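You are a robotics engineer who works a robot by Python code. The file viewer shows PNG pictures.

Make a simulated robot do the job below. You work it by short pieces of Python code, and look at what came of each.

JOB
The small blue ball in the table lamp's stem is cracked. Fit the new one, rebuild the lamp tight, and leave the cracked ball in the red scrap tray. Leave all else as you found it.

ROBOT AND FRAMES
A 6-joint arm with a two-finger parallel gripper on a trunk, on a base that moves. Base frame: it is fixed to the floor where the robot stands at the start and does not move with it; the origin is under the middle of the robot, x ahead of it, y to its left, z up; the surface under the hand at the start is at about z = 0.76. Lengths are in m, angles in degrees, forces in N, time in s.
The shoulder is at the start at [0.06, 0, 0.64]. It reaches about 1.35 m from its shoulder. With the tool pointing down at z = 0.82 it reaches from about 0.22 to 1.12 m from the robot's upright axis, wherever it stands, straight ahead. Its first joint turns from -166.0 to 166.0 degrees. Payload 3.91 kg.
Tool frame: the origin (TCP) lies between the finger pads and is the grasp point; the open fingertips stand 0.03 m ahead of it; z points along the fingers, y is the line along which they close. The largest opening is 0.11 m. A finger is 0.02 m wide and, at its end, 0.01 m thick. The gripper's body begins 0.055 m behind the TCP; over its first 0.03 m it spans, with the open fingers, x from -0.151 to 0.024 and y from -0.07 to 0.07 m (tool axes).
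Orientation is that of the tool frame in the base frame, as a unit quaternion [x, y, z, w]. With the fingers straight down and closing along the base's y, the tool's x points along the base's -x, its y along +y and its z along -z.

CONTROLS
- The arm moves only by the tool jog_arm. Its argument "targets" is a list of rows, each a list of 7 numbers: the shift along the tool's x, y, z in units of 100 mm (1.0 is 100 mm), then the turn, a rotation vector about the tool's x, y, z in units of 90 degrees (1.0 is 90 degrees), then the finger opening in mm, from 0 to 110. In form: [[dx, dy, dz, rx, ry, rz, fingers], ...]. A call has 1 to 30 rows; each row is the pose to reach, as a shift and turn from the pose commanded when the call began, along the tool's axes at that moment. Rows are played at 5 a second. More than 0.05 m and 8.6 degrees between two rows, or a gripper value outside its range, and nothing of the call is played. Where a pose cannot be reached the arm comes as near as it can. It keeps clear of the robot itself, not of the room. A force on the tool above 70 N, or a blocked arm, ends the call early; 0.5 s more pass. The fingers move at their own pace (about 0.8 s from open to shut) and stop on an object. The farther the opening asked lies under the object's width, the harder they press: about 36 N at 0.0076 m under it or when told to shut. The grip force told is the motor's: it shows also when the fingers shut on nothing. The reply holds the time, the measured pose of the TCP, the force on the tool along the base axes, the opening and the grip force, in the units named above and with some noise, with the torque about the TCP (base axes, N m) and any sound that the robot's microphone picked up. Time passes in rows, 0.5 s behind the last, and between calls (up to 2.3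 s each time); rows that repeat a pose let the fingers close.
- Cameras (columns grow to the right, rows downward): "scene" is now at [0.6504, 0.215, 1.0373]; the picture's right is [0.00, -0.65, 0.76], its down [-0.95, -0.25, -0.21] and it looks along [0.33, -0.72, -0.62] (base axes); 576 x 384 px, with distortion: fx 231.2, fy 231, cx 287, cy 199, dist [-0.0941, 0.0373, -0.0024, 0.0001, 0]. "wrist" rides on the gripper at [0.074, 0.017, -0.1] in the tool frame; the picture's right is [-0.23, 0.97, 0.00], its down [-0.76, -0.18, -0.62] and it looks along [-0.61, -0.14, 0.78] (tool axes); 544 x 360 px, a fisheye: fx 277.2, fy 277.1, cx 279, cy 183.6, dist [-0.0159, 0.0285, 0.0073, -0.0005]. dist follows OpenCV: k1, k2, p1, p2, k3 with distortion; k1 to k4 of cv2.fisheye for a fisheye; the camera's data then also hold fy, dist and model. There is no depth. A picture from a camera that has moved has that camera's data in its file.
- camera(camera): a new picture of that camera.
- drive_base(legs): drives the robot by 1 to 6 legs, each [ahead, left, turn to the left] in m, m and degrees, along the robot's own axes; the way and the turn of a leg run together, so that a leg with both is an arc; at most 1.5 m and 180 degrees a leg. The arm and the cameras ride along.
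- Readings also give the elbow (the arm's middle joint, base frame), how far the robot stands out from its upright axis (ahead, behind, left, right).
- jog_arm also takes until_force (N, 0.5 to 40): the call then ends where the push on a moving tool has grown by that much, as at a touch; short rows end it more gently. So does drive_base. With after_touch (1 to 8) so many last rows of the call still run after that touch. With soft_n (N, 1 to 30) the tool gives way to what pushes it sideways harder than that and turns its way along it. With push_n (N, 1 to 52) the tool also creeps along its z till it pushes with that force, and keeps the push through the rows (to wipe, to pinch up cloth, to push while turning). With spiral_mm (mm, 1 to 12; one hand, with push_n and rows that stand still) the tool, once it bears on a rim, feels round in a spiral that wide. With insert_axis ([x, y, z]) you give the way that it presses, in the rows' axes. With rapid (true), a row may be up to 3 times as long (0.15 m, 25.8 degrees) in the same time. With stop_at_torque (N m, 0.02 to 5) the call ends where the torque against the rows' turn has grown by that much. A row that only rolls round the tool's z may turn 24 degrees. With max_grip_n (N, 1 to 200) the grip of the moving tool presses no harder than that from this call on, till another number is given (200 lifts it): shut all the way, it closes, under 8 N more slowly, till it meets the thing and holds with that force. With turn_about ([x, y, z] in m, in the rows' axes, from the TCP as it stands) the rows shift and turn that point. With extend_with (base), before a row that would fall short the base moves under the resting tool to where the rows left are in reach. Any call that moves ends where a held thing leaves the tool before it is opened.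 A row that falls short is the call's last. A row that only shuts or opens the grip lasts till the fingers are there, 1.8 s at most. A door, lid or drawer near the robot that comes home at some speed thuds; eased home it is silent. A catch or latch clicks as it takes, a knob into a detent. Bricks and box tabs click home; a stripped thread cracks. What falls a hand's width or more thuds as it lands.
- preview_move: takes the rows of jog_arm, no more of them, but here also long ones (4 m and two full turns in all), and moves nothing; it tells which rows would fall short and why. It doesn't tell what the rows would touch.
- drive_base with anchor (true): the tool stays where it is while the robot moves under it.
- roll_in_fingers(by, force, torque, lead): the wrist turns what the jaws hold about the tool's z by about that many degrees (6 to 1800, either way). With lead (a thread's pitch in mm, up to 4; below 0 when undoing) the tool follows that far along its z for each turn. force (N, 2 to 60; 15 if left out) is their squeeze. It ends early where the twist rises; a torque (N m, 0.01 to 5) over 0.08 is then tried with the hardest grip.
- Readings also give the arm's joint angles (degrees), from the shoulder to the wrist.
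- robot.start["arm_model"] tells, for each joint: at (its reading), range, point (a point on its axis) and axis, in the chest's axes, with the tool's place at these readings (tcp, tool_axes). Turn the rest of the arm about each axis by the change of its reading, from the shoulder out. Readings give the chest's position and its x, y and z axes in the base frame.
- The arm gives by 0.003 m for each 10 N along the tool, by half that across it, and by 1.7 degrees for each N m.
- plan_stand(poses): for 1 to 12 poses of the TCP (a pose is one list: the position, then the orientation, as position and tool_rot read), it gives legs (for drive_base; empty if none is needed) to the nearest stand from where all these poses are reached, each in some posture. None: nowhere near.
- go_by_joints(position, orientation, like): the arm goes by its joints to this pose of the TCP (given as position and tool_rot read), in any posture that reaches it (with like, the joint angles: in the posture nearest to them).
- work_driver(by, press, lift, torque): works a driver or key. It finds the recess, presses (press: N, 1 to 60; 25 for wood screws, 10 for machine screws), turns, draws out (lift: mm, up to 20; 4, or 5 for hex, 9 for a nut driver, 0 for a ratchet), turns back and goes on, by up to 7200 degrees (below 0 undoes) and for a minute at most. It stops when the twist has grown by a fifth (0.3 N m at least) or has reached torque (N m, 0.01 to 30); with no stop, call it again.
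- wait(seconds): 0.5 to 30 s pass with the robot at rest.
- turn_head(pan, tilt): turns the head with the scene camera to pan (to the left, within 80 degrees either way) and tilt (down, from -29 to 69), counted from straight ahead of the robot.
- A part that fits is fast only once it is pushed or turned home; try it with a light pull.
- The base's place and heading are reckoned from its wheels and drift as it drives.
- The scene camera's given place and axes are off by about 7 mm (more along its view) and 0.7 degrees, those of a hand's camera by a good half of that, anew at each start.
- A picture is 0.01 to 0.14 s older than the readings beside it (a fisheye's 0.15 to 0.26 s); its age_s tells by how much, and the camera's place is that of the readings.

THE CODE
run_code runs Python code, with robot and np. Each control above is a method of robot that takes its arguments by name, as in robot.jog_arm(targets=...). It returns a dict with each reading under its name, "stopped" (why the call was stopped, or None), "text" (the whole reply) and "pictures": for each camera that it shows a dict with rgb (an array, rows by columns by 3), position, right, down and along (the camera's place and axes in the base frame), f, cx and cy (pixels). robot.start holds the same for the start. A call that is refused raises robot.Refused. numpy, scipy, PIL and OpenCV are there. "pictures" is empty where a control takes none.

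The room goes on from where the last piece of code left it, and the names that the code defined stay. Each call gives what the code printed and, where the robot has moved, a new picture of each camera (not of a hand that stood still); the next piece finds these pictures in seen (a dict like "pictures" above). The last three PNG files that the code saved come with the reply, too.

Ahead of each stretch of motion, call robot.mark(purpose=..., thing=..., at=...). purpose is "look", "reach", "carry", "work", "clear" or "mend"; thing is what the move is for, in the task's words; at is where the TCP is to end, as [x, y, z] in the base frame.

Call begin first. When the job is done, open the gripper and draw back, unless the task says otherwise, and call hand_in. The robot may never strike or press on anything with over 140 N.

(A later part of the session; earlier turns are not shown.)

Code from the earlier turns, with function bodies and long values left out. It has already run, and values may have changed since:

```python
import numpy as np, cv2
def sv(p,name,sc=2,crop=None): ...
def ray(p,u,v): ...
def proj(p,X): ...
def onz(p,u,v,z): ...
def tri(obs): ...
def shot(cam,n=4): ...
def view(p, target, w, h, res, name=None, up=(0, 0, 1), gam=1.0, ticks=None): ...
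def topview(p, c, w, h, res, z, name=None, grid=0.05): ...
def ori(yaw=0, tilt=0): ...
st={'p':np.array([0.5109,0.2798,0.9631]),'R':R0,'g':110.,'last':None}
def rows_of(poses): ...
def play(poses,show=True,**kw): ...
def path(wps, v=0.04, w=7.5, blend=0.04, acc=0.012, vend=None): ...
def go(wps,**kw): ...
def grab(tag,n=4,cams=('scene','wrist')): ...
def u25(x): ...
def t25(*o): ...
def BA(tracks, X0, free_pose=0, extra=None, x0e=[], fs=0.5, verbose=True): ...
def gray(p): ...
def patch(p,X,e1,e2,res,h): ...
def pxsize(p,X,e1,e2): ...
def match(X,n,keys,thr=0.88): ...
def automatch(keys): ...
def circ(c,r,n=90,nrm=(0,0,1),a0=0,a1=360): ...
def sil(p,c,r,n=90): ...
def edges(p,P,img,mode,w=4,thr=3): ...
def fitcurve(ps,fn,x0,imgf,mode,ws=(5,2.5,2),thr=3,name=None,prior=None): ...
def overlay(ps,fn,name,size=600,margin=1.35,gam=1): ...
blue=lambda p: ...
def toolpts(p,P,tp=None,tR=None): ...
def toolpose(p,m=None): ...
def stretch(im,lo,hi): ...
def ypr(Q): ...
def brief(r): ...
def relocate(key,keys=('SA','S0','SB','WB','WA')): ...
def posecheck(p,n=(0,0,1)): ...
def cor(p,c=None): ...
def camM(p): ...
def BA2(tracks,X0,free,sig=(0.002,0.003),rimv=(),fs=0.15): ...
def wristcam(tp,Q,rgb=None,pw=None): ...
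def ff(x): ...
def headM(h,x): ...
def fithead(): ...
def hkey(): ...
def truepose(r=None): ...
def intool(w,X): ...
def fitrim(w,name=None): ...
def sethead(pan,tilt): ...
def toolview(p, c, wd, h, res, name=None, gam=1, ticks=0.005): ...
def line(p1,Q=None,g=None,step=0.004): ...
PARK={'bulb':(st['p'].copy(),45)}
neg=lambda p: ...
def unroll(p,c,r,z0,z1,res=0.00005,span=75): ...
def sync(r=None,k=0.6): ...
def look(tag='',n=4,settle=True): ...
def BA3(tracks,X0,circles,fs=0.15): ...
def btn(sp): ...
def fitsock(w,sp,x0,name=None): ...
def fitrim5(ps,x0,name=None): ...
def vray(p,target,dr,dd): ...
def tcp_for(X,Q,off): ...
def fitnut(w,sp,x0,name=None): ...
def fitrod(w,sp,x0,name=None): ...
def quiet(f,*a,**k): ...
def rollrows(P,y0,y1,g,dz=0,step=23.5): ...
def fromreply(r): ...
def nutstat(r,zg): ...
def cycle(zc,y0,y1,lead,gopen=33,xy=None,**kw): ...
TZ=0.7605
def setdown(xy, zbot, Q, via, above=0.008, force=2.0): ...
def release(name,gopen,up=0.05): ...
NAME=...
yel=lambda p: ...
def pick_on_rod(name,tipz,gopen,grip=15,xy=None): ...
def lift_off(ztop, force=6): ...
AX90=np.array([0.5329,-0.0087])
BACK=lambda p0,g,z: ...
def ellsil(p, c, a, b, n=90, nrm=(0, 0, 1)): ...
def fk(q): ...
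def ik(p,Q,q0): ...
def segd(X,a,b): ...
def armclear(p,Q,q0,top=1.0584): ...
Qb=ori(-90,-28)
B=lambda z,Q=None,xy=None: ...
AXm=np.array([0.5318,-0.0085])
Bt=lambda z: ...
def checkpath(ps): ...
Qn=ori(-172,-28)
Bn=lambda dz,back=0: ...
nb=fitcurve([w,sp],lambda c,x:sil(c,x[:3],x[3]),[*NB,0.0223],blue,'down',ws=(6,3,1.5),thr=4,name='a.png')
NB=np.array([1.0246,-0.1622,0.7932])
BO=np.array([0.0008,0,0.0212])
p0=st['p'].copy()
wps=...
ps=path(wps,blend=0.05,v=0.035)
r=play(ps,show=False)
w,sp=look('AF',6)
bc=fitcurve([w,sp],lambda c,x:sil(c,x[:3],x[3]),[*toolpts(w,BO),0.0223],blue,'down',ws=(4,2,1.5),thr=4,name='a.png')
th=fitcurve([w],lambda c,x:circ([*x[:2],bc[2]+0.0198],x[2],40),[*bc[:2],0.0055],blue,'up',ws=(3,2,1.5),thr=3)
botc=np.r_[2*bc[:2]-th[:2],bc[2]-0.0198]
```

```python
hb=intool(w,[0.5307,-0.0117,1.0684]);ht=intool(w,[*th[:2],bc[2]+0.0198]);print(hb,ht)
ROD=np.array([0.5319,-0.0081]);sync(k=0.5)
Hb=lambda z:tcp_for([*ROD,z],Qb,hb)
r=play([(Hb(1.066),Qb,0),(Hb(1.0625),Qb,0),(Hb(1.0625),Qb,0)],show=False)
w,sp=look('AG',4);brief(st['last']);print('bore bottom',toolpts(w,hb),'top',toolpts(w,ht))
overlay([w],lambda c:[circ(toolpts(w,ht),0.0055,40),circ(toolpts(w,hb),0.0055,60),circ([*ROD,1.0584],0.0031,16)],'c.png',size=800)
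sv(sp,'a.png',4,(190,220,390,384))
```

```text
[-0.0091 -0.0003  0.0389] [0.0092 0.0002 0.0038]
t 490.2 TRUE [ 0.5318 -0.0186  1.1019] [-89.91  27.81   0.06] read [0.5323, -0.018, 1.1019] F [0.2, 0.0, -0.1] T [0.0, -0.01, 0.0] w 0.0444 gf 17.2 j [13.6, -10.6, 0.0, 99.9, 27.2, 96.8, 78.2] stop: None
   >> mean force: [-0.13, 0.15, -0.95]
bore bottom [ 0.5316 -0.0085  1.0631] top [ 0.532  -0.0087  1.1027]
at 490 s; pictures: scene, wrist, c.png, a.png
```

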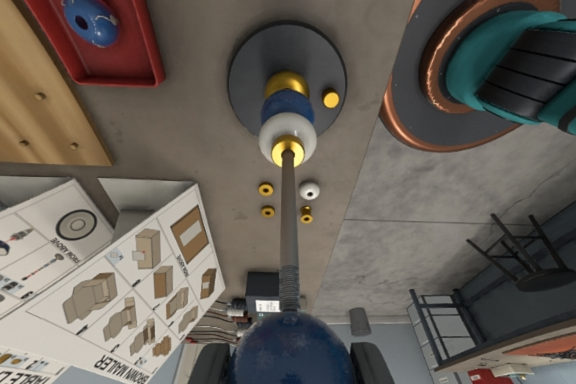

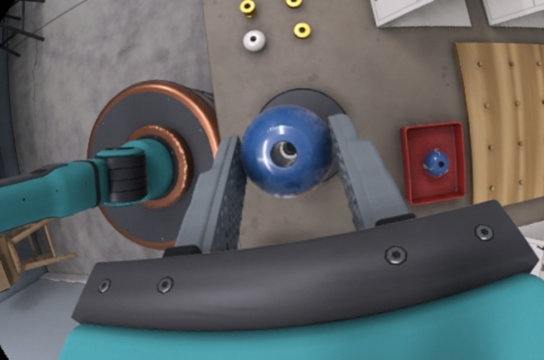

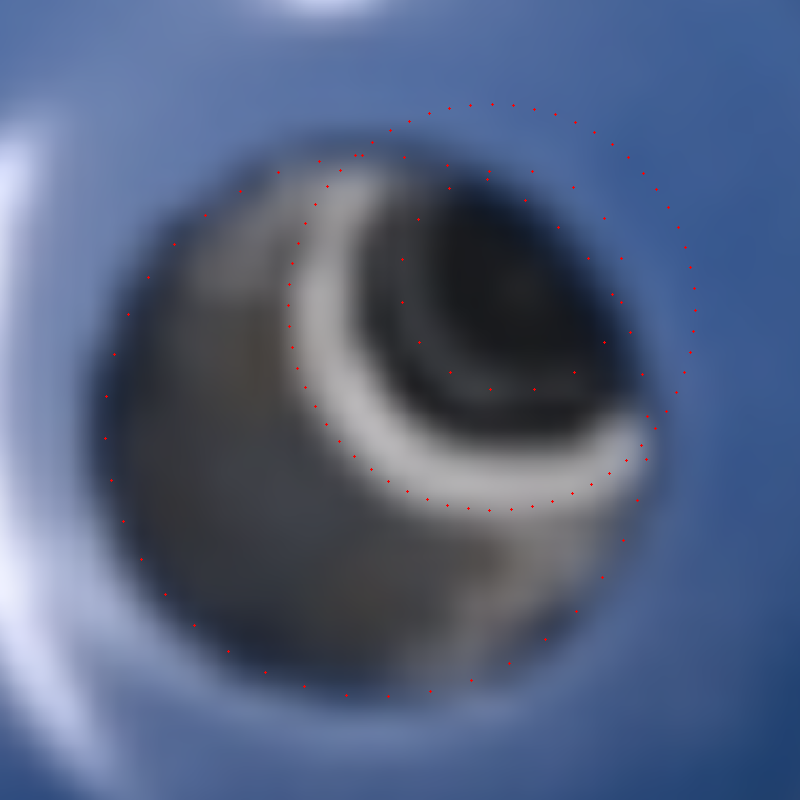

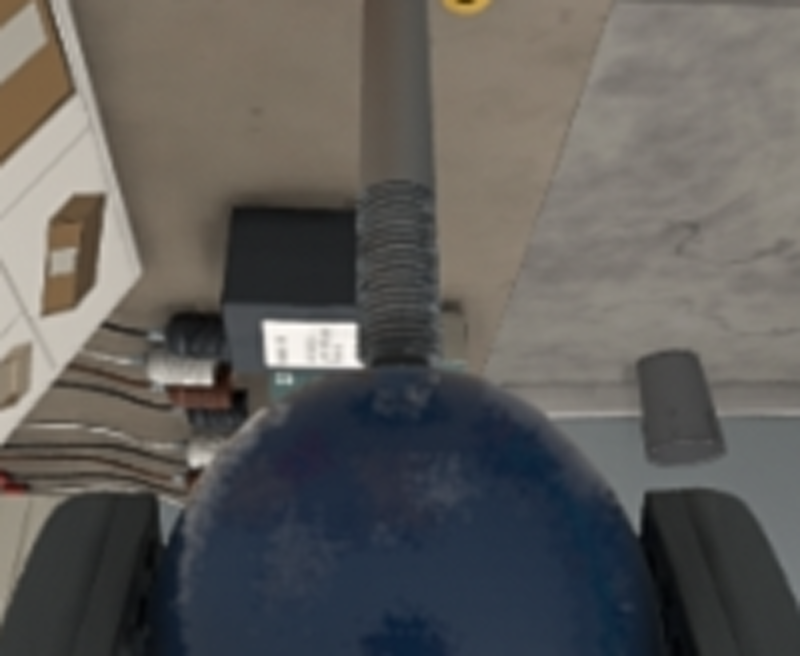

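```python
sync(k=0.5);ROD=np.array([0.5320,-0.0081])
zs=[1.061,1.059,1.057,1.054,1.050]+list(np.arange(1.045,0.94,-0.005))+[0.937,0.935,0.933,0.931,0.929]
r=play([(Hb(z),Qb,0) for z in zs],until_force=4)
tp,Q=truepose();print('bore bottom',tp+Q.apply(hb))
```

```text
t 492.7 TRUE [ 0.5328 -0.0186  1.0765] [-89.91  27.82  -0.01] read [0.5333, -0.0193, 1.0767] F [-1.1, 0.0, -1.0] T [0.0, 0.03, 0.05] w 0.0444 gf 17.2 j [13.5, -10.7, 0.0, 102.6, 27.1, 94.5, 77.0] stop: stopped in row 10: the force on the tool changed by as much as was asked; the commanded pose now lies on the row's line, as far along as the tool got
   >> stopped in row 10: the force on the tool changed by as much as was asked; the commanded pose now lies on the row's line, as far along as the tool got
bore bottom [ 0.5325 -0.0085  1.0378]
at 493 s; pictures: scene, wrist
```

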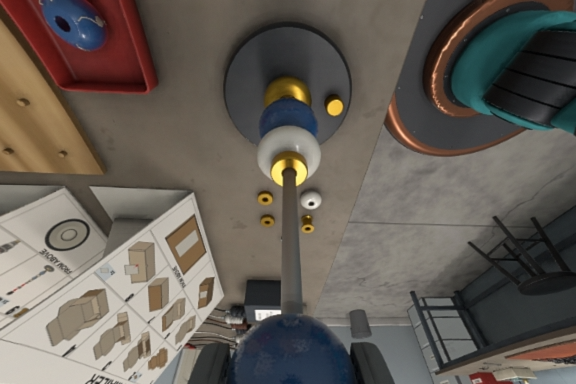

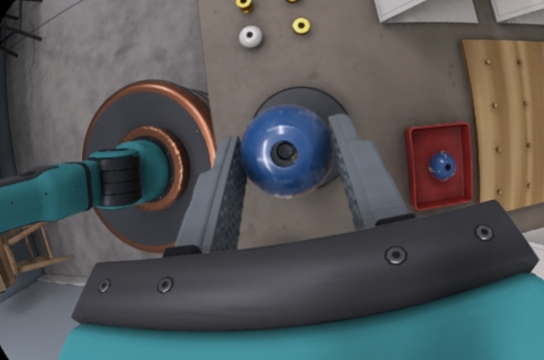

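```python
sync(k=0.5);ROD=np.array([0.5317,-0.0083])
zs=[1.036,1.033,1.029]+list(np.arange(1.024,0.94,-0.005))+[0.937,0.935,0.933,0.931,0.929]
r=play([(Hb(z),Qb,0) for z in zs],until_force=5)
tp,Q=truepose();print('bore bottom',tp+Q.apply(hb))
```

```text
t 498.4 TRUE [ 0.5322 -0.0188  0.9722] [-89.9   28.36   0.  ] read [0.5323, -0.019, 0.9722] F [0.7, 0.6, 0.6] T [0.04, 0.0, -0.02] w 0.0444 gf 17.6 j [13.8, -10.2, 0.0, 113.1, 27.6, 84.9, 71.7] stop: stopped in row 25: the force on the tool changed by as much as was asked; the commanded pose now lies on the row's line, as far along as the tool got
   >> stopped in row 25: the force on the tool changed by as much as was asked; the commanded pose now lies on the row's line, as far along as the tool got
bore bottom [ 0.5319 -0.0084  0.9336]
at 498 s; pictures: scene, wrist
```

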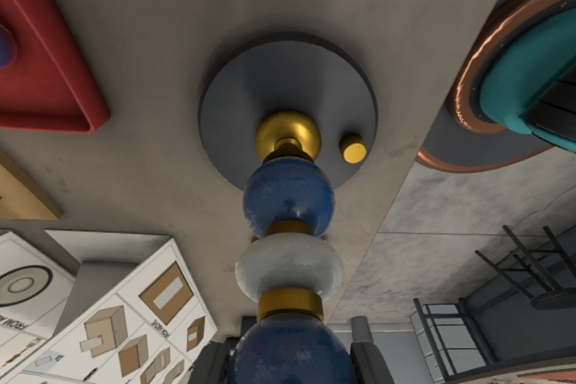

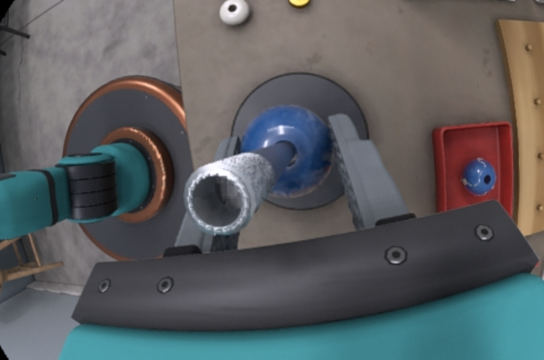

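```python
sync(k=0.5);p0=st['p'].copy();Q0=st['R']
robot.mark(purpose="clear",thing="new blue ball",at=list(B(1.10)))
r=play([(p0,Q0,56),(p0,Q0,57)],show=False)
def grip_pose(name,dz=0): return PARK[name][0]+[0,0,dz]
Pg=grip_pose('spacer1')
ps=path([(B(1.075),Qb,57),(B(1.115,ori(-90,-22)),ori(-90,-22),56),([0.537,0.06,1.135],ori(-62),52),([0.56,0.168,1.05],ori(5),46),(Pg+[0,0,0.09],ori(88),40),(Pg+[0,0,0.022],ori(90),40)],blend=0.04)
k=next(i for i,(p,Q,g) in enumerate(ps) if p[2]>1.09)
robot.mark(purpose="reach",thing="lower brass spacer",at=list(Pg))
r=play(ps,show=False)
w,sp=look('AH',2);brief(st['last'])
def fithole(w,sp,x0,name=None,r_=0.0055,ws=(5,3,1.5)):
    return fitcurve([w,sp],lambda c,x:circ(x[:3],r_,48),x0,gray,'any',ws=ws,thr=4,name=name)
h=fithole(w,sp,[*Pg[:2],TZ+0.010],'a.png');print(Pg)
```

```text
t 509.1 TRUE [0.5715 0.1727 0.8161] [89.77  0.28  0.16] read [0.5707, 0.1728, 0.8159] F [-0.8, 0.4, -0.5] T [0.02, -0.01, -0.03] w 0.0402 gf 0.1 j [-18.8, -1.5, 0.0, 118.9, -0.2, 62.7, -70.9] stop: None
   >> mean force: [0.12, -0.06, -0.25]
fit [0.5706 0.1696 0.7709] [('AH', 'w', 48, 0.1), ('AH', 's', 48, 0.11)]
[0.5707 0.1701 0.7927]
at 509 s; pictures: scene, wrist, a.png
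```

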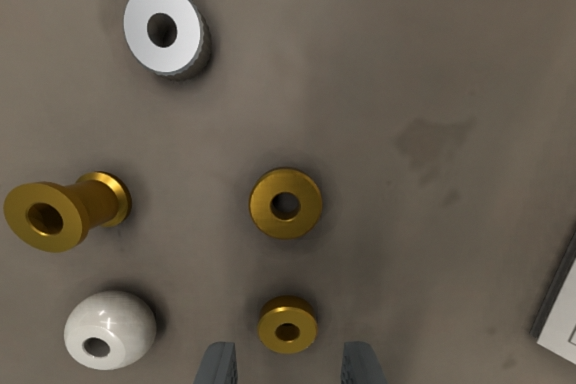

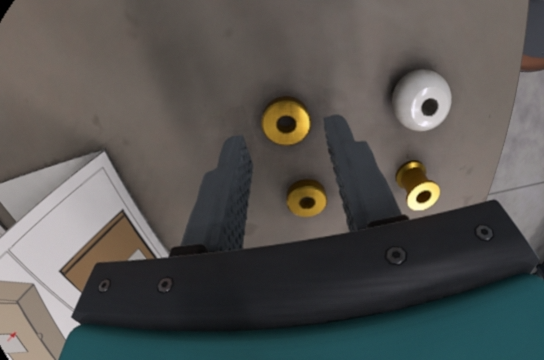

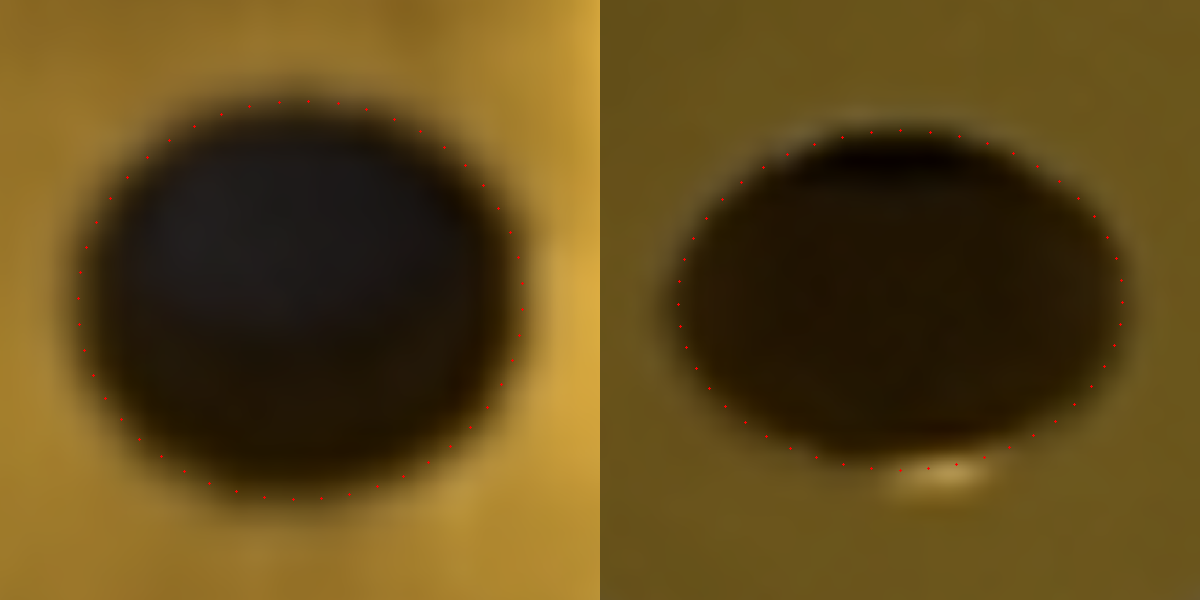

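```python
RTOP=1.0582
def pick_table(xy,z,gopen,grip=18,Q=None):
    Q=ori(90) if Q is None else Q
    sync(k=0.5);P=np.array([*xy,z])
    r=go([(P+[0,0,0.004],Q,gopen)],v=0.012,acc=0.007,show=False);sync(k=0.5);print('near',(st['p']-P)*1000)
    r=play([(P,Q,gopen),(P,Q,0),(P,Q,0)],max_grip_n=grip);return r
def to_rod(zbot,Q=None,gap=0.014,xy=None):
    Q=ori(90) if Q is None else Q;xy=AX90 if xy is None else xy
    sync(k=0.5);p0=st['p'].copy();P=np.array([*xy,RTOP+zbot+gap])
    return go([(p0+[0,0,0.08],None,0),([0.53+0.5*(p0[0]-0.53),0.14,1.075],Q,0),(P+[0,0.04,0.02],Q,0),(P+[0,0,0.016],Q,0),(P,Q,0)],blend=0.05,show=False)
r=pick_table(h[:2]+[0,0.0004],0.7930,37);assert 0.025<r['gripper_width']<0.029
ztop=truepose()[0][2]-h[2]
robot.mark(purpose="carry",thing="lower brass spacer",at=[*AX90,1.006])
r=to_rod(ztop+0.010)
w,sp=look('AI',4);brief(st['last'])
h=fithole(w,sp,toolpts(w,[0.0004,0,ztop]),'a.png',ws=(3,2,1.5));print(intool(w,h),ztop)
rs=fitcurve([sp],lambda c,x:circ([*x,RTOP],0.0031,40),AX90,gray,'up',ws=(2,1.5,1.2),thr=5,name='b.png')
```

```text
near [ 0.5903 -1.0946  3.0826]
t 511.2 TRUE [0.5708 0.1702 0.7931] [90.09 -0.1  -0.15] read [0.5697, 0.1695, 0.7931] F [0.0, 0.0, 0.7] T [-0.02, -0.01, 0.04] w 0.0266 gf 17.6 j [-18.4, -0.8, 0.0, 120.8, 0.0, 59.7, -71.7] stop: None
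   >> mean force: [0.25, -0.29, 0.59]
t 515.5 TRUE [ 0.5323 -0.0095  1.1044] [90.09 -0.13 -0.13] read [0.5323, -0.0101, 1.1034] F [-0.4, 0.9, 0.0] T [0.0, 0.01, 0.02] w 0.0266 gf 16.9 j [1.3, -11.6, 0.0, 98.0, 0.1, 93.4, -91.3] stop: None
   >> mean force: [0.16, 0.02, -0.58]
fit [ 0.5322 -0.0093  1.0824] [('AI', 'w', 42, 0.21), ('AI', 's', 31, 0.09)]
[-0.0001  0.0002  0.022 ] 0.022182042791891066
fit [ 0.5328 -0.0084] [('AI', 's', 34, 0.09)]
at 515 s; pictures: scene, wrist, a.png, b.png
```

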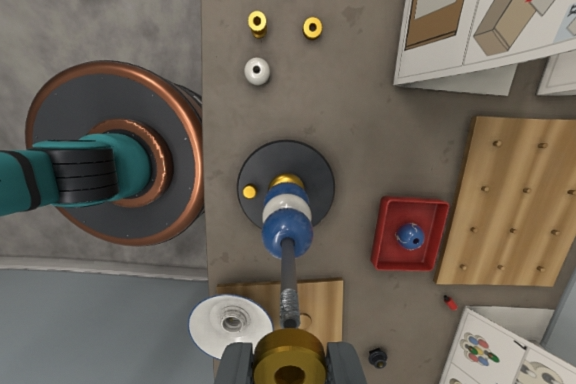

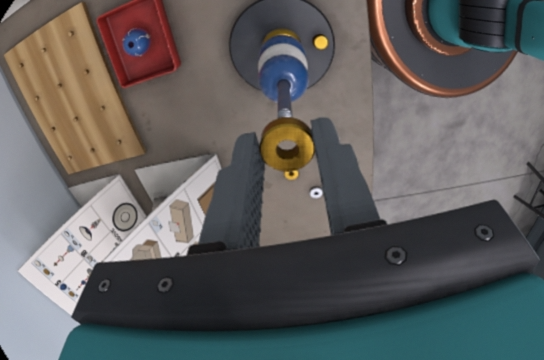

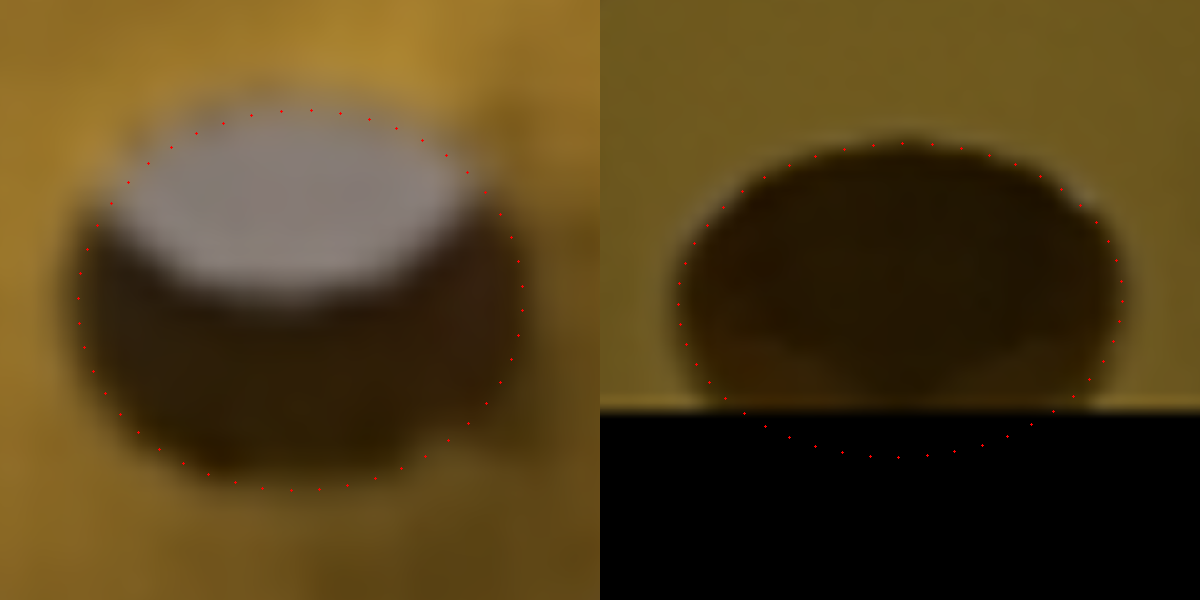

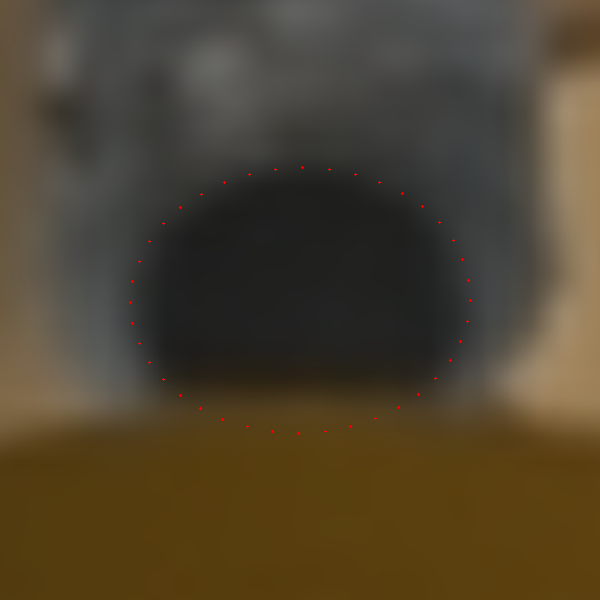

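```python
def thread_on(hb,zseat,xy,Q=None,f1=3,f2=5):
    Q=ori(90) if Q is None else Q
    H=lambda z:tcp_for([*xy,z],Q,hb)
    def where():
        tp,Qq=truepose();return tp+Qq.apply(hb)
    sync(k=0.5)
    r=play([(H(RTOP+0.009),Q,0),(H(RTOP+0.0045),Q,0),(H(RTOP+0.003),Q,0)],show=False)
    sync(k=0.5);print('over the tip',where())
    zs=[RTOP+0.002,RTOP+0.0005,RTOP-0.0015,RTOP-0.004]+list(np.arange(RTOP-0.008,zseat+0.005,-0.005))+list(np.arange(zseat+0.003,zseat-0.0035,-0.002))
    r=play([(H(z),Q,0) for z in zs],until_force=f2);b=where();print('underside',b,'seat',zseat)
    return r,b,H
r,b,Hf=thread_on(np.array([0.0,0.0001,0.032]),0.9735,np.array([0.5328,-0.0086]))
```

```text
over the tip [ 0.5335 -0.0085  1.0624]
t 521.8 TRUE [ 0.5323 -0.0085  1.0059] [90.09  0.36 -0.05] read [0.5313, -0.0086, 1.0049] F [0.1, -0.6, -0.1] T [0.01, -0.04, 0.0] w 0.0266 gf 17.1 j [0.9, -12.1, 0.0, 108.8, -0.4, 83.2, -90.9] stop: stopped in row 23: the force on the tool changed by as much as was asked; the commanded pose now lies on the row's line, as far along as the tool got
   >> stopped in row 23: the force on the tool changed by as much as was asked; the commanded pose now lies on the row's line, as far along as the tool got
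underside [ 0.5322 -0.0087  0.9739] seat 0.9735
at 522 s; pictures: scene, wrist
```

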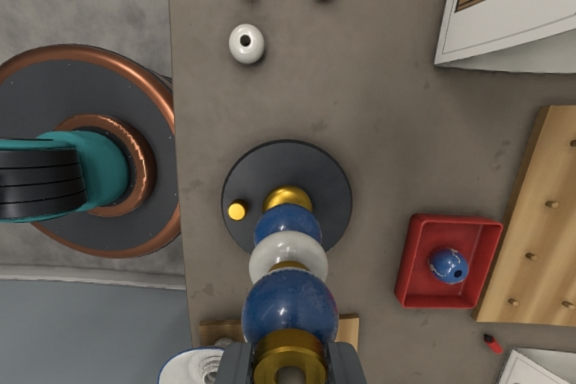

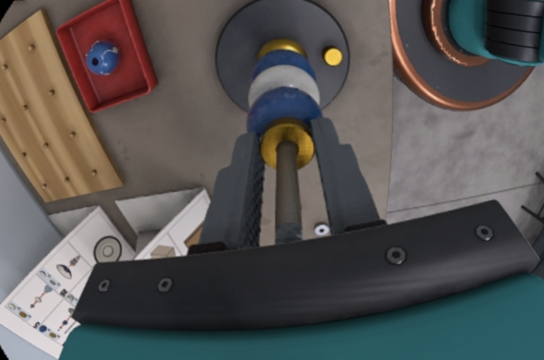

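```python
def leave_rod(thing,gopen):
    sync(k=0.5);p0=st['p'].copy();Q0=st['R']
    robot.mark(purpose="clear",thing=thing,at=list(p0+[0,0,0.05]))
    play([(p0,Q0,gopen),(p0,Q0,gopen)],show=False);return p0
def fetch(p0,name,g,above=0.03,Q=None):
    Q=ori(90) if Q is None else Q
    Pg=grip_pose(name);robot.mark(purpose="reach",thing=NAME[name],at=list(Pg))
    return go([([p0[0],p0[1],max(p0[2]+0.05,1.07)],None,None),([0.53+0.4*(Pg[0]-0.53),0.10,1.07],Q,g),(Pg+[0,0,0.12],Q,g),(Pg+[0,0,above],Q,g)],blend=0.04,show=False),Pg
p0=leave_rod(NAME['spacer1'],38)
r,Pg=fetch(p0,'white',49,above=0.03)
w,sp=look('AJ',2);brief(st['last'])
h=fithole(w,sp,[Pg[0],Pg[1],TZ+0.0203],'a.png');print(Pg)
wb=fitcurve([w,sp],lambda c,x:ellsil(c,x[:3],0.0188,0.0134),[*h[:2],TZ+0.0103],gray,'down',ws=(3,2,1.5),thr=4)
```

```text
t 526.5 TRUE [0.4889 0.1713 0.8246] [89.97  0.06  0.14] read [0.4887, 0.1717, 0.8235] F [0.7, -0.9, -0.3] T [0.02, 0.01, -0.03] w 0.0488 gf 0.1 j [-21.8, -9.4, 0.0, 125.7, 0.0, 63.7, -68.2] stop: None
   >> mean force: [-0.12, -0.03, 0.16]
fit [0.4891 0.1699 0.781 ] [('AJ', 'w', 48, 0.1), ('AJ', 's', 48, 0.09)]
[0.4893 0.1697 0.7929]
fit [0.4892 0.1699 0.7711] [('AJ', 'w', 90, 0.1), ('AJ', 's', 90, 0.12)]
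at 526 s; pictures: scene, wrist, a.png
```

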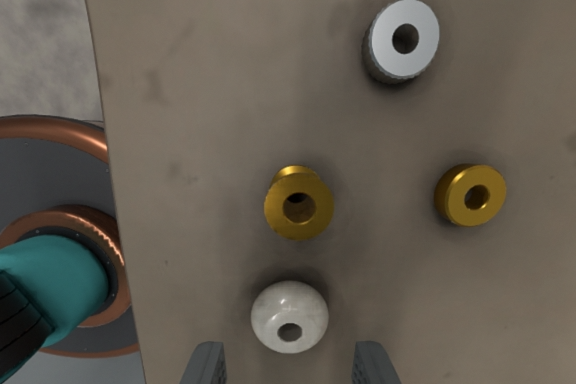

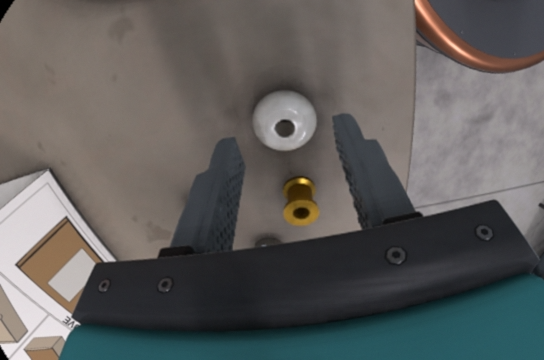

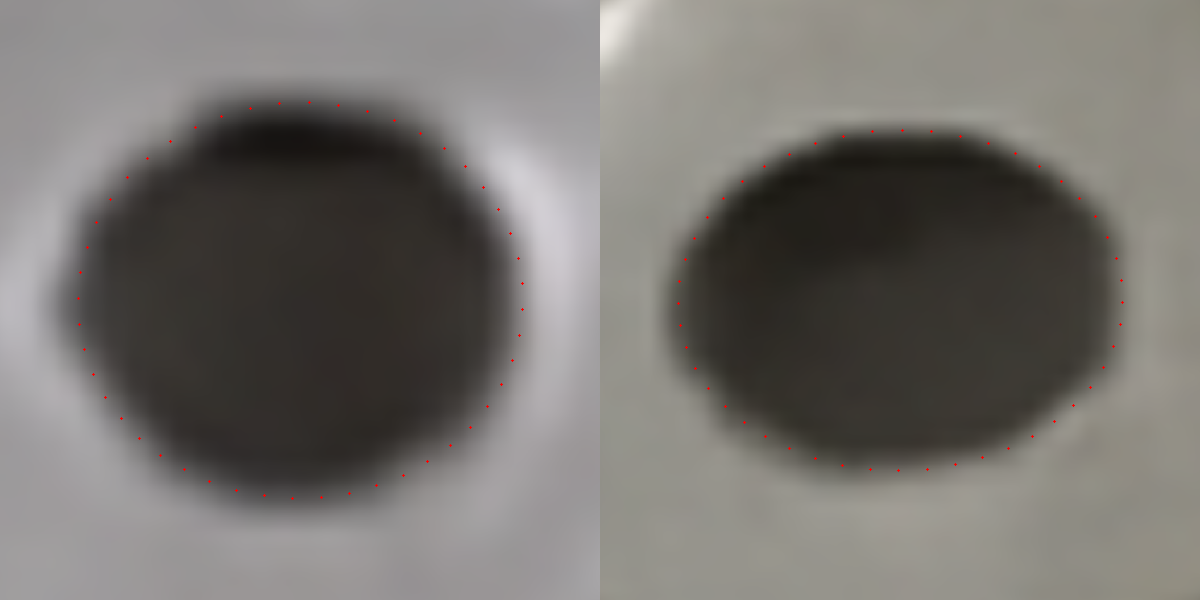

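```python
r=pick_table(h[:2]+[0,0.0004],0.7928,46);assert 0.035<r['gripper_width']<0.039
ztop=truepose()[0][2]-h[2]
robot.mark(purpose="carry",thing="small white bead",at=[*AX90,1.016])
r=to_rod(ztop+0.020,gap=0.016)
w,sp=look('AK',4);brief(st['last'])
h=fitcurve([w],lambda c,x:circ([*x,toolpts(w,[0,0,ztop])[2]],0.0055,48),toolpts(w,[0.0004,0,ztop])[:2],gray,'any',ws=(3,2,1.5),thr=4,name='a.png')
ht=intool(w,[*h,toolpts(w,[0,0,ztop])[2]])
wb=fitcurve([w,sp],lambda c,x:ellsil(c,x[:3],0.0188,0.0134),toolpts(w,[0.0004,0,ztop+0.01]),gray,'any',ws=(3,2,1.5),thr=4,name='b.png')
print('top',ht,'centre',intool(w,wb))
rs=fitcurve([sp],lambda c,x:circ([*x,RTOP],0.0031,40),AX90,gray,'up',ws=(2,1.5,1.2),thr=5,name='c.png')
```

```text
near [ 0.0845 -1.0044  3.6793]
t 528.9 TRUE [0.4889 0.1703 0.7933] [89.98  0.08 -0.17] read [0.4882, 0.1695, 0.7938] F [0.3, -0.9, 3.1] T [0.0, 0.01, 0.03] w 0.0366 gf 17.8 j [-21.8, -8.1, 0.0, 128.2, -0.2, 59.8, -68.1] stop: None
   >> mean force: [0.19, -0.44, 2.51]
t 532.9 TRUE [ 0.5341 -0.0087  1.104 ] [89.97 -0.24 -0.08] read [0.5329, -0.008, 1.1031] F [0.1, -0.5, 0.1] T [-0.02, -0.01, 0.03] w 0.0366 gf 17.4 j [1.2, -11.5, 0.0, 97.9, 0.2, 93.4, -91.1] stop: None
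   >> mean force: [-0.06, -0.13, -0.05]
fit [ 0.534  -0.0088] [('AK', 'w', 48, 0.1)]
fit [ 0.534  -0.0089  1.0821] [('AK', 'w', 53, 0.23), ('AK', 's', 38, 0.15)]
top [0.0001 0.0002 0.0123] centre [0.0003 0.0002 0.0219]
fit [ 0.5327 -0.0084] [('AK', 's', 36, 0.1)]
at 533 s; pictures: scene, wrist, a.png, b.png, c.png
```

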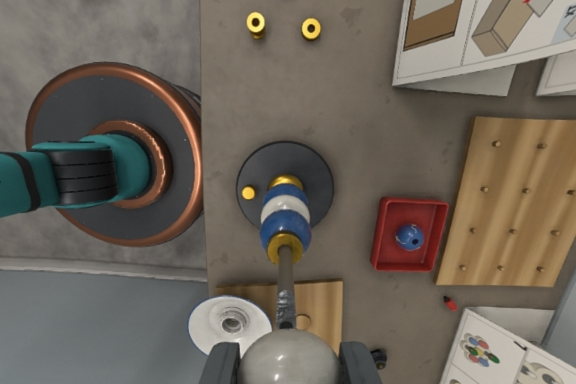

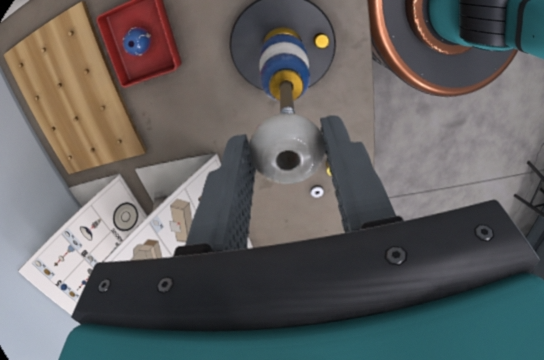

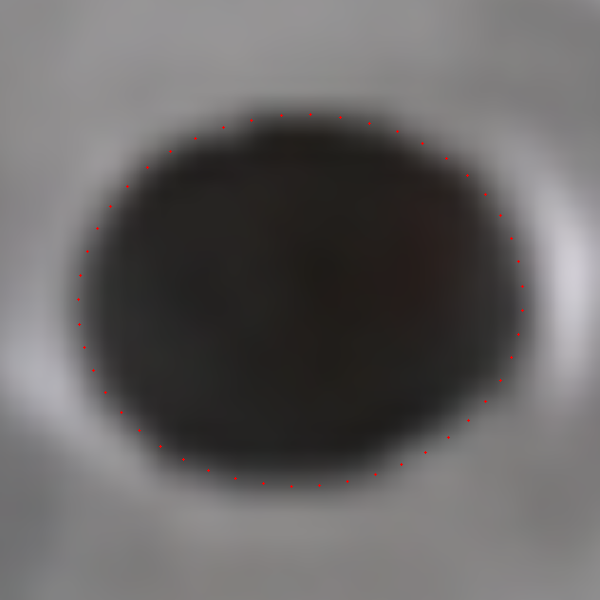

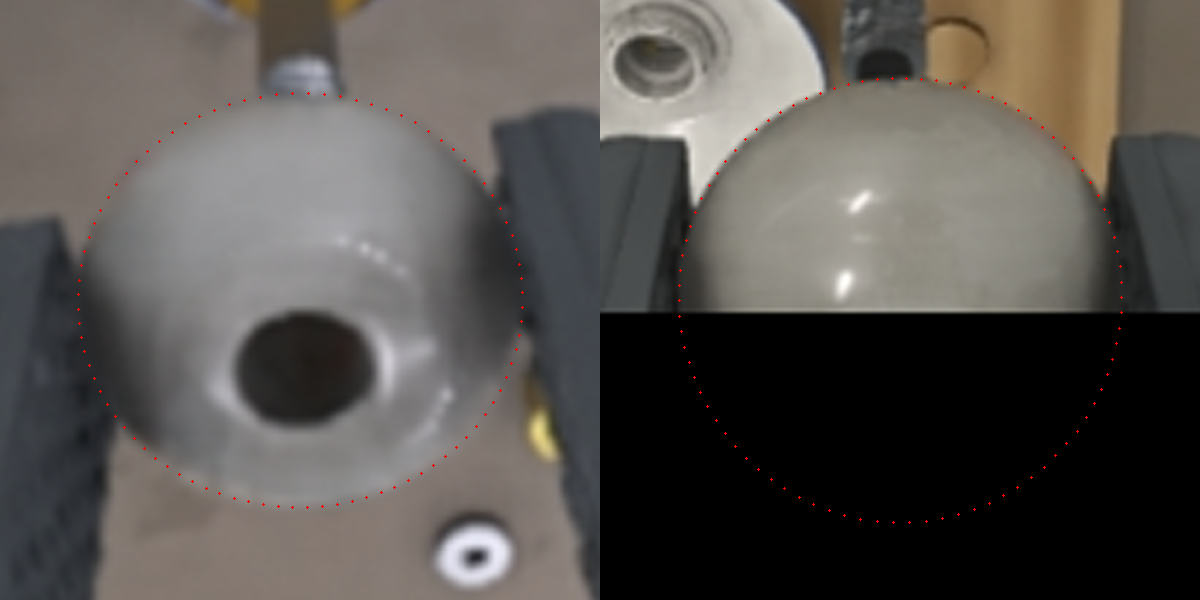

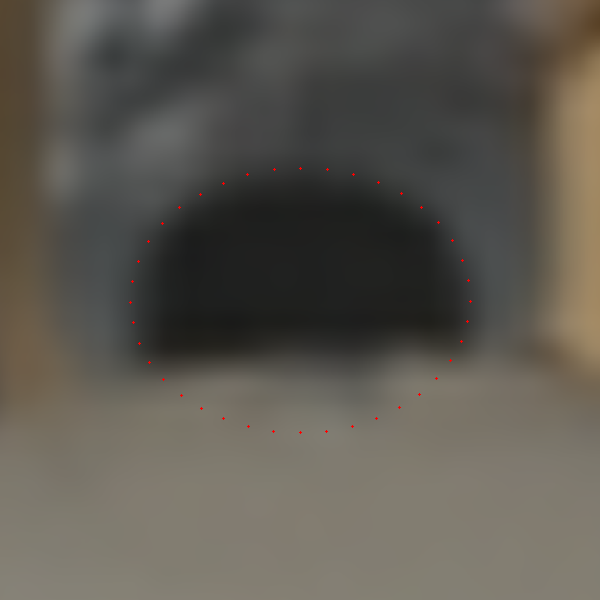

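```python
r,b,Hf=thread_on(np.array([0.0003,0.0002,0.032]),0.9837,np.array([0.5327,-0.0086]))
```

```text
over the tip [ 0.5326 -0.0098  1.0615]
t 538.9 TRUE [ 0.5329 -0.0081  1.0159] [89.97 -0.24 -0.06] read [0.5321, -0.0084, 1.016] F [0.2, -0.2, 0.3] T [0.05, -0.01, 0.0] w 0.0366 gf 17.3 j [1.1, -12.1, 0.0, 107.7, 0.2, 84.3, -91.1] stop: stopped in row 21: the force on the tool changed by as much as was asked; the commanded pose now lies on the row's line, as far along as the tool got
   >> stopped in row 21: the force on the tool changed by as much as was asked; the commanded pose now lies on the row's line, as far along as the tool got
underside [ 0.5328 -0.0083  0.9839] seat 0.9837
at 539 s; pictures: scene, wrist
```

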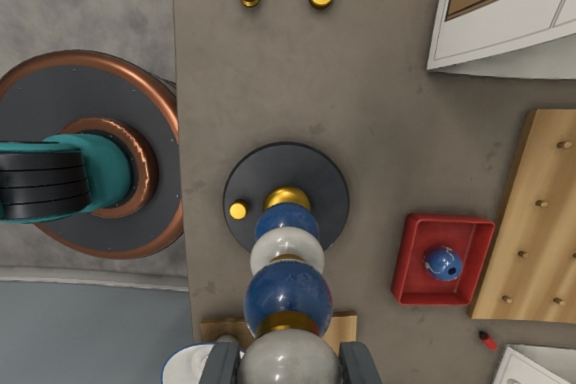

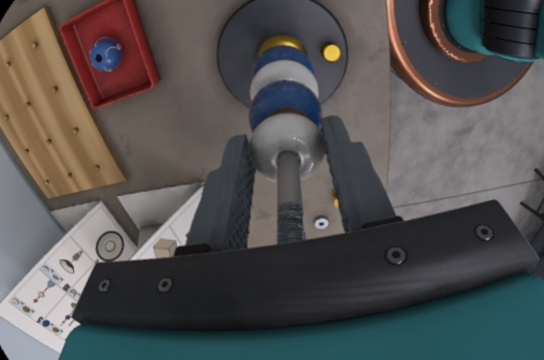

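```python
p0=leave_rod(NAME['white'],47)
r,Pg=fetch(p0,'spacer2',40,above=0.022)
w,sp=look('AL',2);brief(st['last'])
h=fithole(w,sp,[Pg[0],Pg[1],TZ+0.0103]);print(Pg)
assert np.linalg.norm(h[:2]-Pg[:2])<0.002 and abs(h[2]-0.771)<0.001
r=pick_table(h[:2]+[0,0.0004],0.7922,37);assert 0.025<r['gripper_width']<0.029
ztop=truepose()[0][2]-h[2]
robot.mark(purpose="carry",thing="upper brass spacer",at=[*AX90,1.035])
r=to_rod(ztop+0.010)
w,sp=look('AM',4);brief(st['last'])
h=fithole(w,sp,toolpts(w,[0.0004,0,ztop]),'a.png',ws=(3,2,1.5));ht=intool(w,h);print(ht,ztop)
rs=fitcurve([sp],lambda c,x:circ([*x,RTOP],0.0031,40),AX90,gray,'up',ws=(2,1.5,1.2),thr=5)
```

```text
t 543.6 TRUE [0.5689 0.2295 0.8135] [89.92  0.31  0.05] read [0.5682, 0.229, 0.8125] F [-0.2, -0.6, -0.1] T [0.02, 0.0, 0.01] w 0.0407 gf 0.0 j [-24.4, 0.3, 0.0, 117.3, -0.3, 62.5, -65.4] stop: None
   >> mean force: [-0.06, 0.16, -0.24]
fit [0.5698 0.2302 0.7709] [('AL', 'w', 48, 0.09), ('AL', 's', 48, 0.21)]
[0.5699 0.2297 0.7925]
near [0.5525 0.1516 3.9963]
t 545.6 TRUE [0.5699 0.2307 0.7921] [89.93  0.1   0.24] read [0.5699, 0.2308, 0.7926] F [0.5, 0.2, 0.5] T [-0.01, -0.02, 0.03] w 0.0267 gf 17.4 j [-24.4, 1.3, 0.0, 118.6, 0.0, 60.2, -65.5] stop: None
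   >> mean force: [-0.11, -0.64, 1.0]
t 549.6 TRUE [ 0.5344 -0.0109  1.1027] [89.98 -0.14  0.17] read [0.5349, -0.0117, 1.1028] F [-0.7, 0.5, 0.0] T [-0.01, -0.01, 0.01] w 0.0267 gf 17.1 j [1.4, -11.4, 0.0, 98.0, 0.1, 93.5, -91.4] stop: None
   >> mean force: [0.19, -0.13, -0.12]
fit [ 0.5342 -0.0107  1.0817] [('AM', 'w', 47, 0.21), ('AM', 's', 27, 0.09)]
[-0.0001  0.0001  0.021 ] 0.021222566512060448
fit [ 0.5327 -0.0085] [('AM', 's', 40, 0.09)]
at 550 s; pictures: scene, wrist, a.png
```

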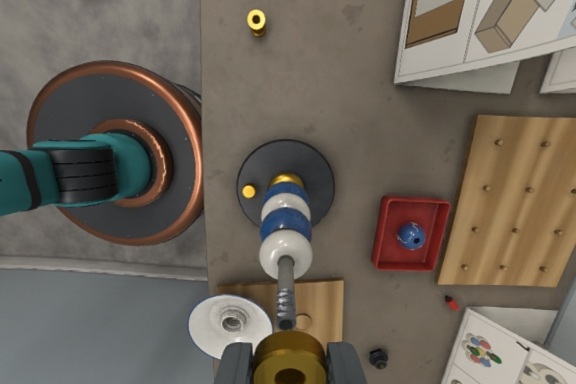

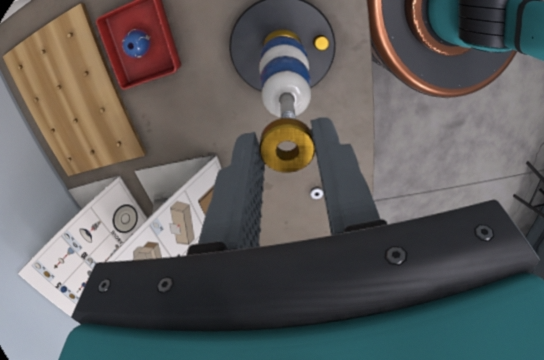

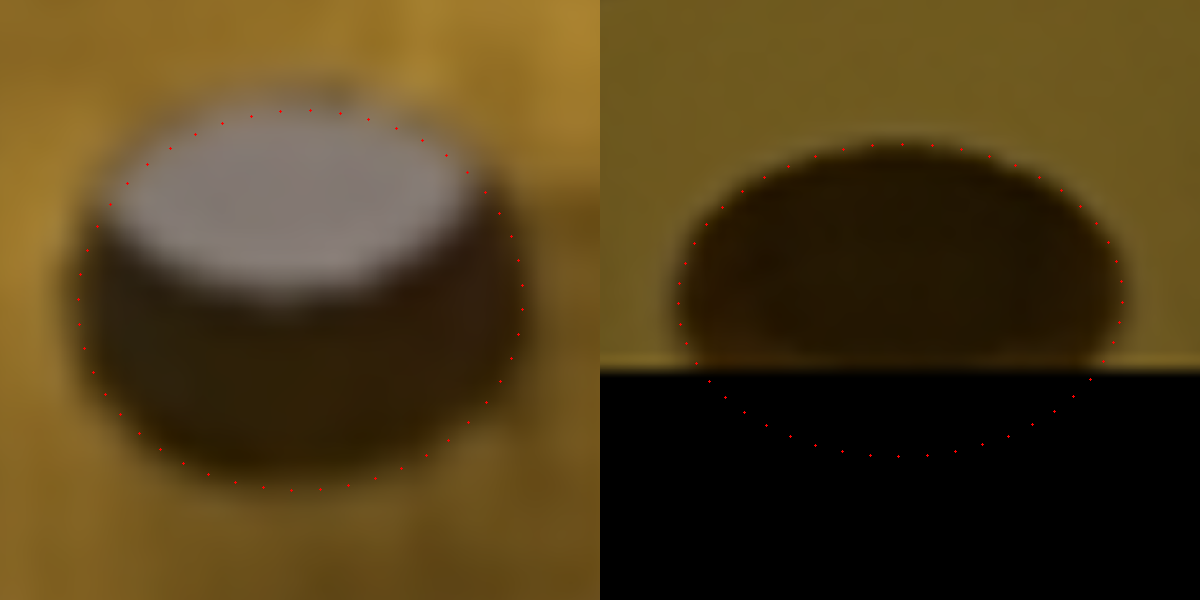

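```python
r,b,Hf=thread_on(np.array([0.0,0.0001,0.031]),1.0038,np.array([0.5327,-0.0086]))
assert abs(b[2]-1.0038)<0.001
p0=leave_rod(NAME['spacer2'],38)
r,Pg=fetch(p0,'neck',36,above=0.04)
w,sp=look('AN',2);brief(st['last'])
h=fithole(w,sp,[Pg[0],Pg[1],TZ+0.027],'a.png');print(Pg)
```

```text
over the tip [ 0.5311 -0.0087  1.0616]
t 553.0 TRUE [ 0.5326 -0.0079  1.0684] [89.98 -0.14 -0.28] read [0.532, -0.0074, 1.0686] F [-0.3, 0.1, -0.5] T [-0.04, 0.0, -0.05] w 0.0267 gf 17.4 j [1.1, -12.1, 0.0, 102.2, 0.1, 89.5, -91.0] stop: stopped in row 10: the force on the tool changed by as much as was asked; the commanded pose now lies on the row's line, as far along as the tool got
   >> stopped in row 10: the force on the tool changed by as much as was asked; the commanded pose now lies on the row's line, as far along as the tool got
underside [ 0.5326 -0.0078  1.0374] seat 1.0038
Traceback (most recent call last):
  File "code87", line 3, in <module>
    assert abs(b[2]-1.0038)<0.001
           ^^^^^^^^^^^^^^^^^^^^^^
AssertionError
at 553 s; pictures: scene, wrist
```

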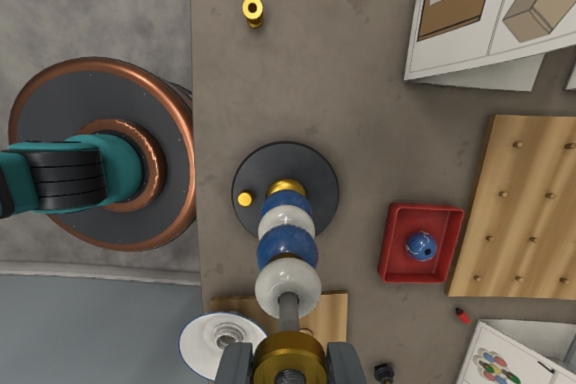

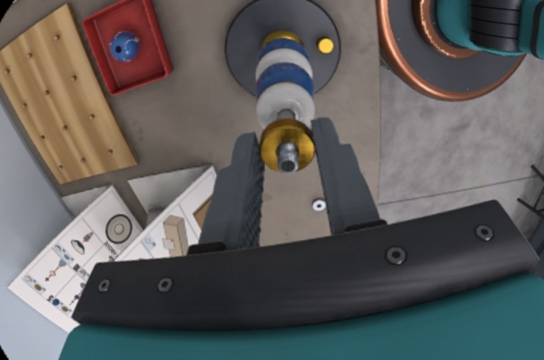

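```python
def go_on(hb,zseat,xy,Q=None,f=5):
    Q=ori(90) if Q is None else Q
    H=lambda z:tcp_for([*xy,z],Q,hb);sync(k=0.5);z0=(st['p']+st['R'].apply(hb))[2]
    zs=[z0,z0-0.001,z0-0.003]+list(np.arange(z0-0.007,zseat+0.005,-0.005))+list(np.arange(zseat+0.003,zseat-0.0035,-0.002))
    r=play([(H(z),Q,0) for z in zs],until_force=f);tp,Qq=truepose();b=tp+Qq.apply(hb);print('underside',b,'seat',zseat);return r,b
r,b=go_on(np.array([0.0,0.0001,0.031]),1.0038,np.array([0.5327,-0.0086]))
assert abs(b[2]-1.0038)<0.001
p0=leave_rod(NAME['spacer2'],38)
r,Pg=fetch(p0,'neck',36,above=0.04)
w,sp=look('AN',2);brief(st['last'])
h=fithole(w,sp,[Pg[0],Pg[1],TZ+0.027],'a.png');print(Pg)
```

```text
t 556.3 TRUE [ 0.5323 -0.0088  1.0344] [89.99 -0.23 -0.24] read [0.5314, -0.009, 1.0346] F [0.5, -0.6, 0.4] T [-0.02, 0.01, -0.04] w 0.0267 gf 17.3 j [1.2, -12.2, 0.0, 105.9, 0.2, 86.1, -91.2] stop: stopped in row 12: the force on the tool changed by as much as was asked; the commanded pose now lies on the row's line, as far along as the tool got
   >> stopped in row 12: the force on the tool changed by as much as was asked; the commanded pose now lies on the row's line, as far along as the tool got
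underside [ 0.5324 -0.0087  1.0034] seat 1.0038
t 560.9 TRUE [0.4901 0.229  0.8291] [89.98  0.44  0.17] read [0.4902, 0.229, 0.8289] F [0.2, 0.2, 0.6] T [-0.01, 0.01, 0.0] w 0.0367 gf 0.2 j [-28.2, -7.0, 0.0, 123.0, -0.3, 64.2, -61.6] stop: None
   >> mean force: [-0.25, -0.01, 0.16]
fit [0.4917 0.2305 0.787 ] [('AN', 'w', 48, 0.19), ('AN', 's', 48, 0.15)]
[0.4919 0.2304 0.7906]
at 561 s; pictures: scene, wrist, a.png
```

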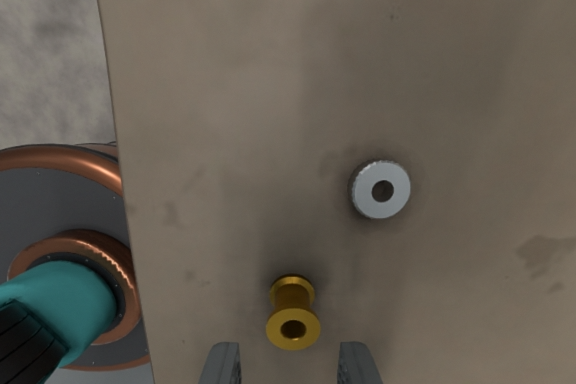

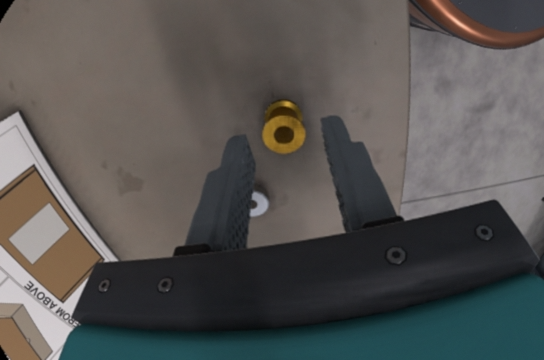

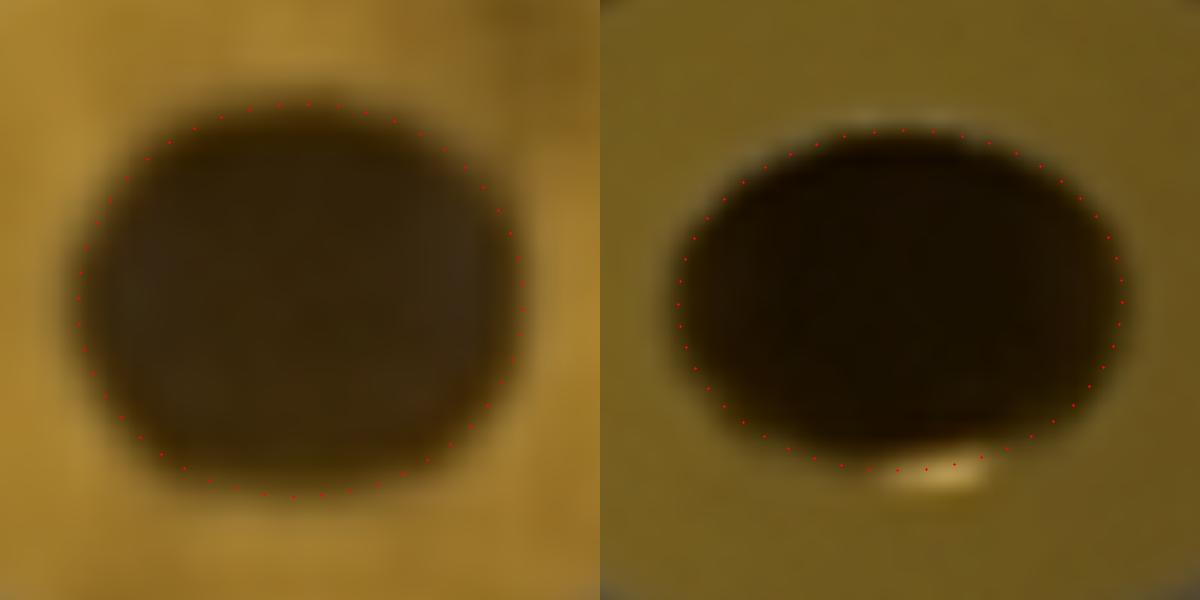

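```python
r=pick_table(h[:2]+[0,0.0004],0.7910,33);assert 0.021<r['gripper_width']<0.025
ztop=truepose()[0][2]-h[2]
robot.mark(purpose="carry",thing="brass neck",at=[*AX90,1.044])
r=to_rod(ztop+0.026)
w,sp=look('AO',4);brief(st['last'])
h=fitcurve([w],lambda c,x:circ([*x,toolpts(w,[0,0,ztop])[2]],0.0055,48),toolpts(w,[0.0004,0,ztop])[:2],gray,'any',ws=(3,2,1.5),thr=4)
ht=intool(w,[*h,toolpts(w,[0,0,ztop])[2]]);print('top',ht)
overlay([w,sp],lambda c:[circ(toolpts(w,ht+[0,0,0.026]),0.012,60),circ(toolpts(w,ht+[0,0,0.023]),0.012,30)],'a.png')
rs=fitcurve([sp],lambda c,x:circ([*x,RTOP],0.0031,40),AX90,gray,'up',ws=(2,1.5,1.2),thr=5)
```

```text
near [1.0163 0.4487 4.2917]
t 563.8 TRUE [0.4911 0.2304 0.791 ] [89.97  0.23  0.01] read [0.4906, 0.2299, 0.7909] F [0.4, -0.1, 0.7] T [0.05, 0.01, 0.0] w 0.0235 gf 16.1 j [-28.2, -5.3, 0.0, 125.7, -0.2, 59.6, -61.6] stop: None
   >> mean force: [0.19, 0.04, 1.11]
t 567.9 TRUE [ 0.534  -0.0081  1.1026] [90.02 -0.02 -0.  ] read [0.5334, -0.0085, 1.1024] F [0.0, -0.2, -0.8] T [-0.04, 0.0, 0.03] w 0.0235 gf 16.5 j [1.0, -11.5, 0.0, 98.1, 0.0, 93.3, -91.0] stop: None
   >> mean force: [0.05, 0.0, -0.27]
fit [ 0.534  -0.0084] [('AO', 'w', 48, 0.18)]
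top [0.0003 0.     0.004 ]
fit [ 0.5328 -0.0085] [('AO', 's', 40, 0.1)]
at 568 s; pictures: scene, wrist, a.png
```

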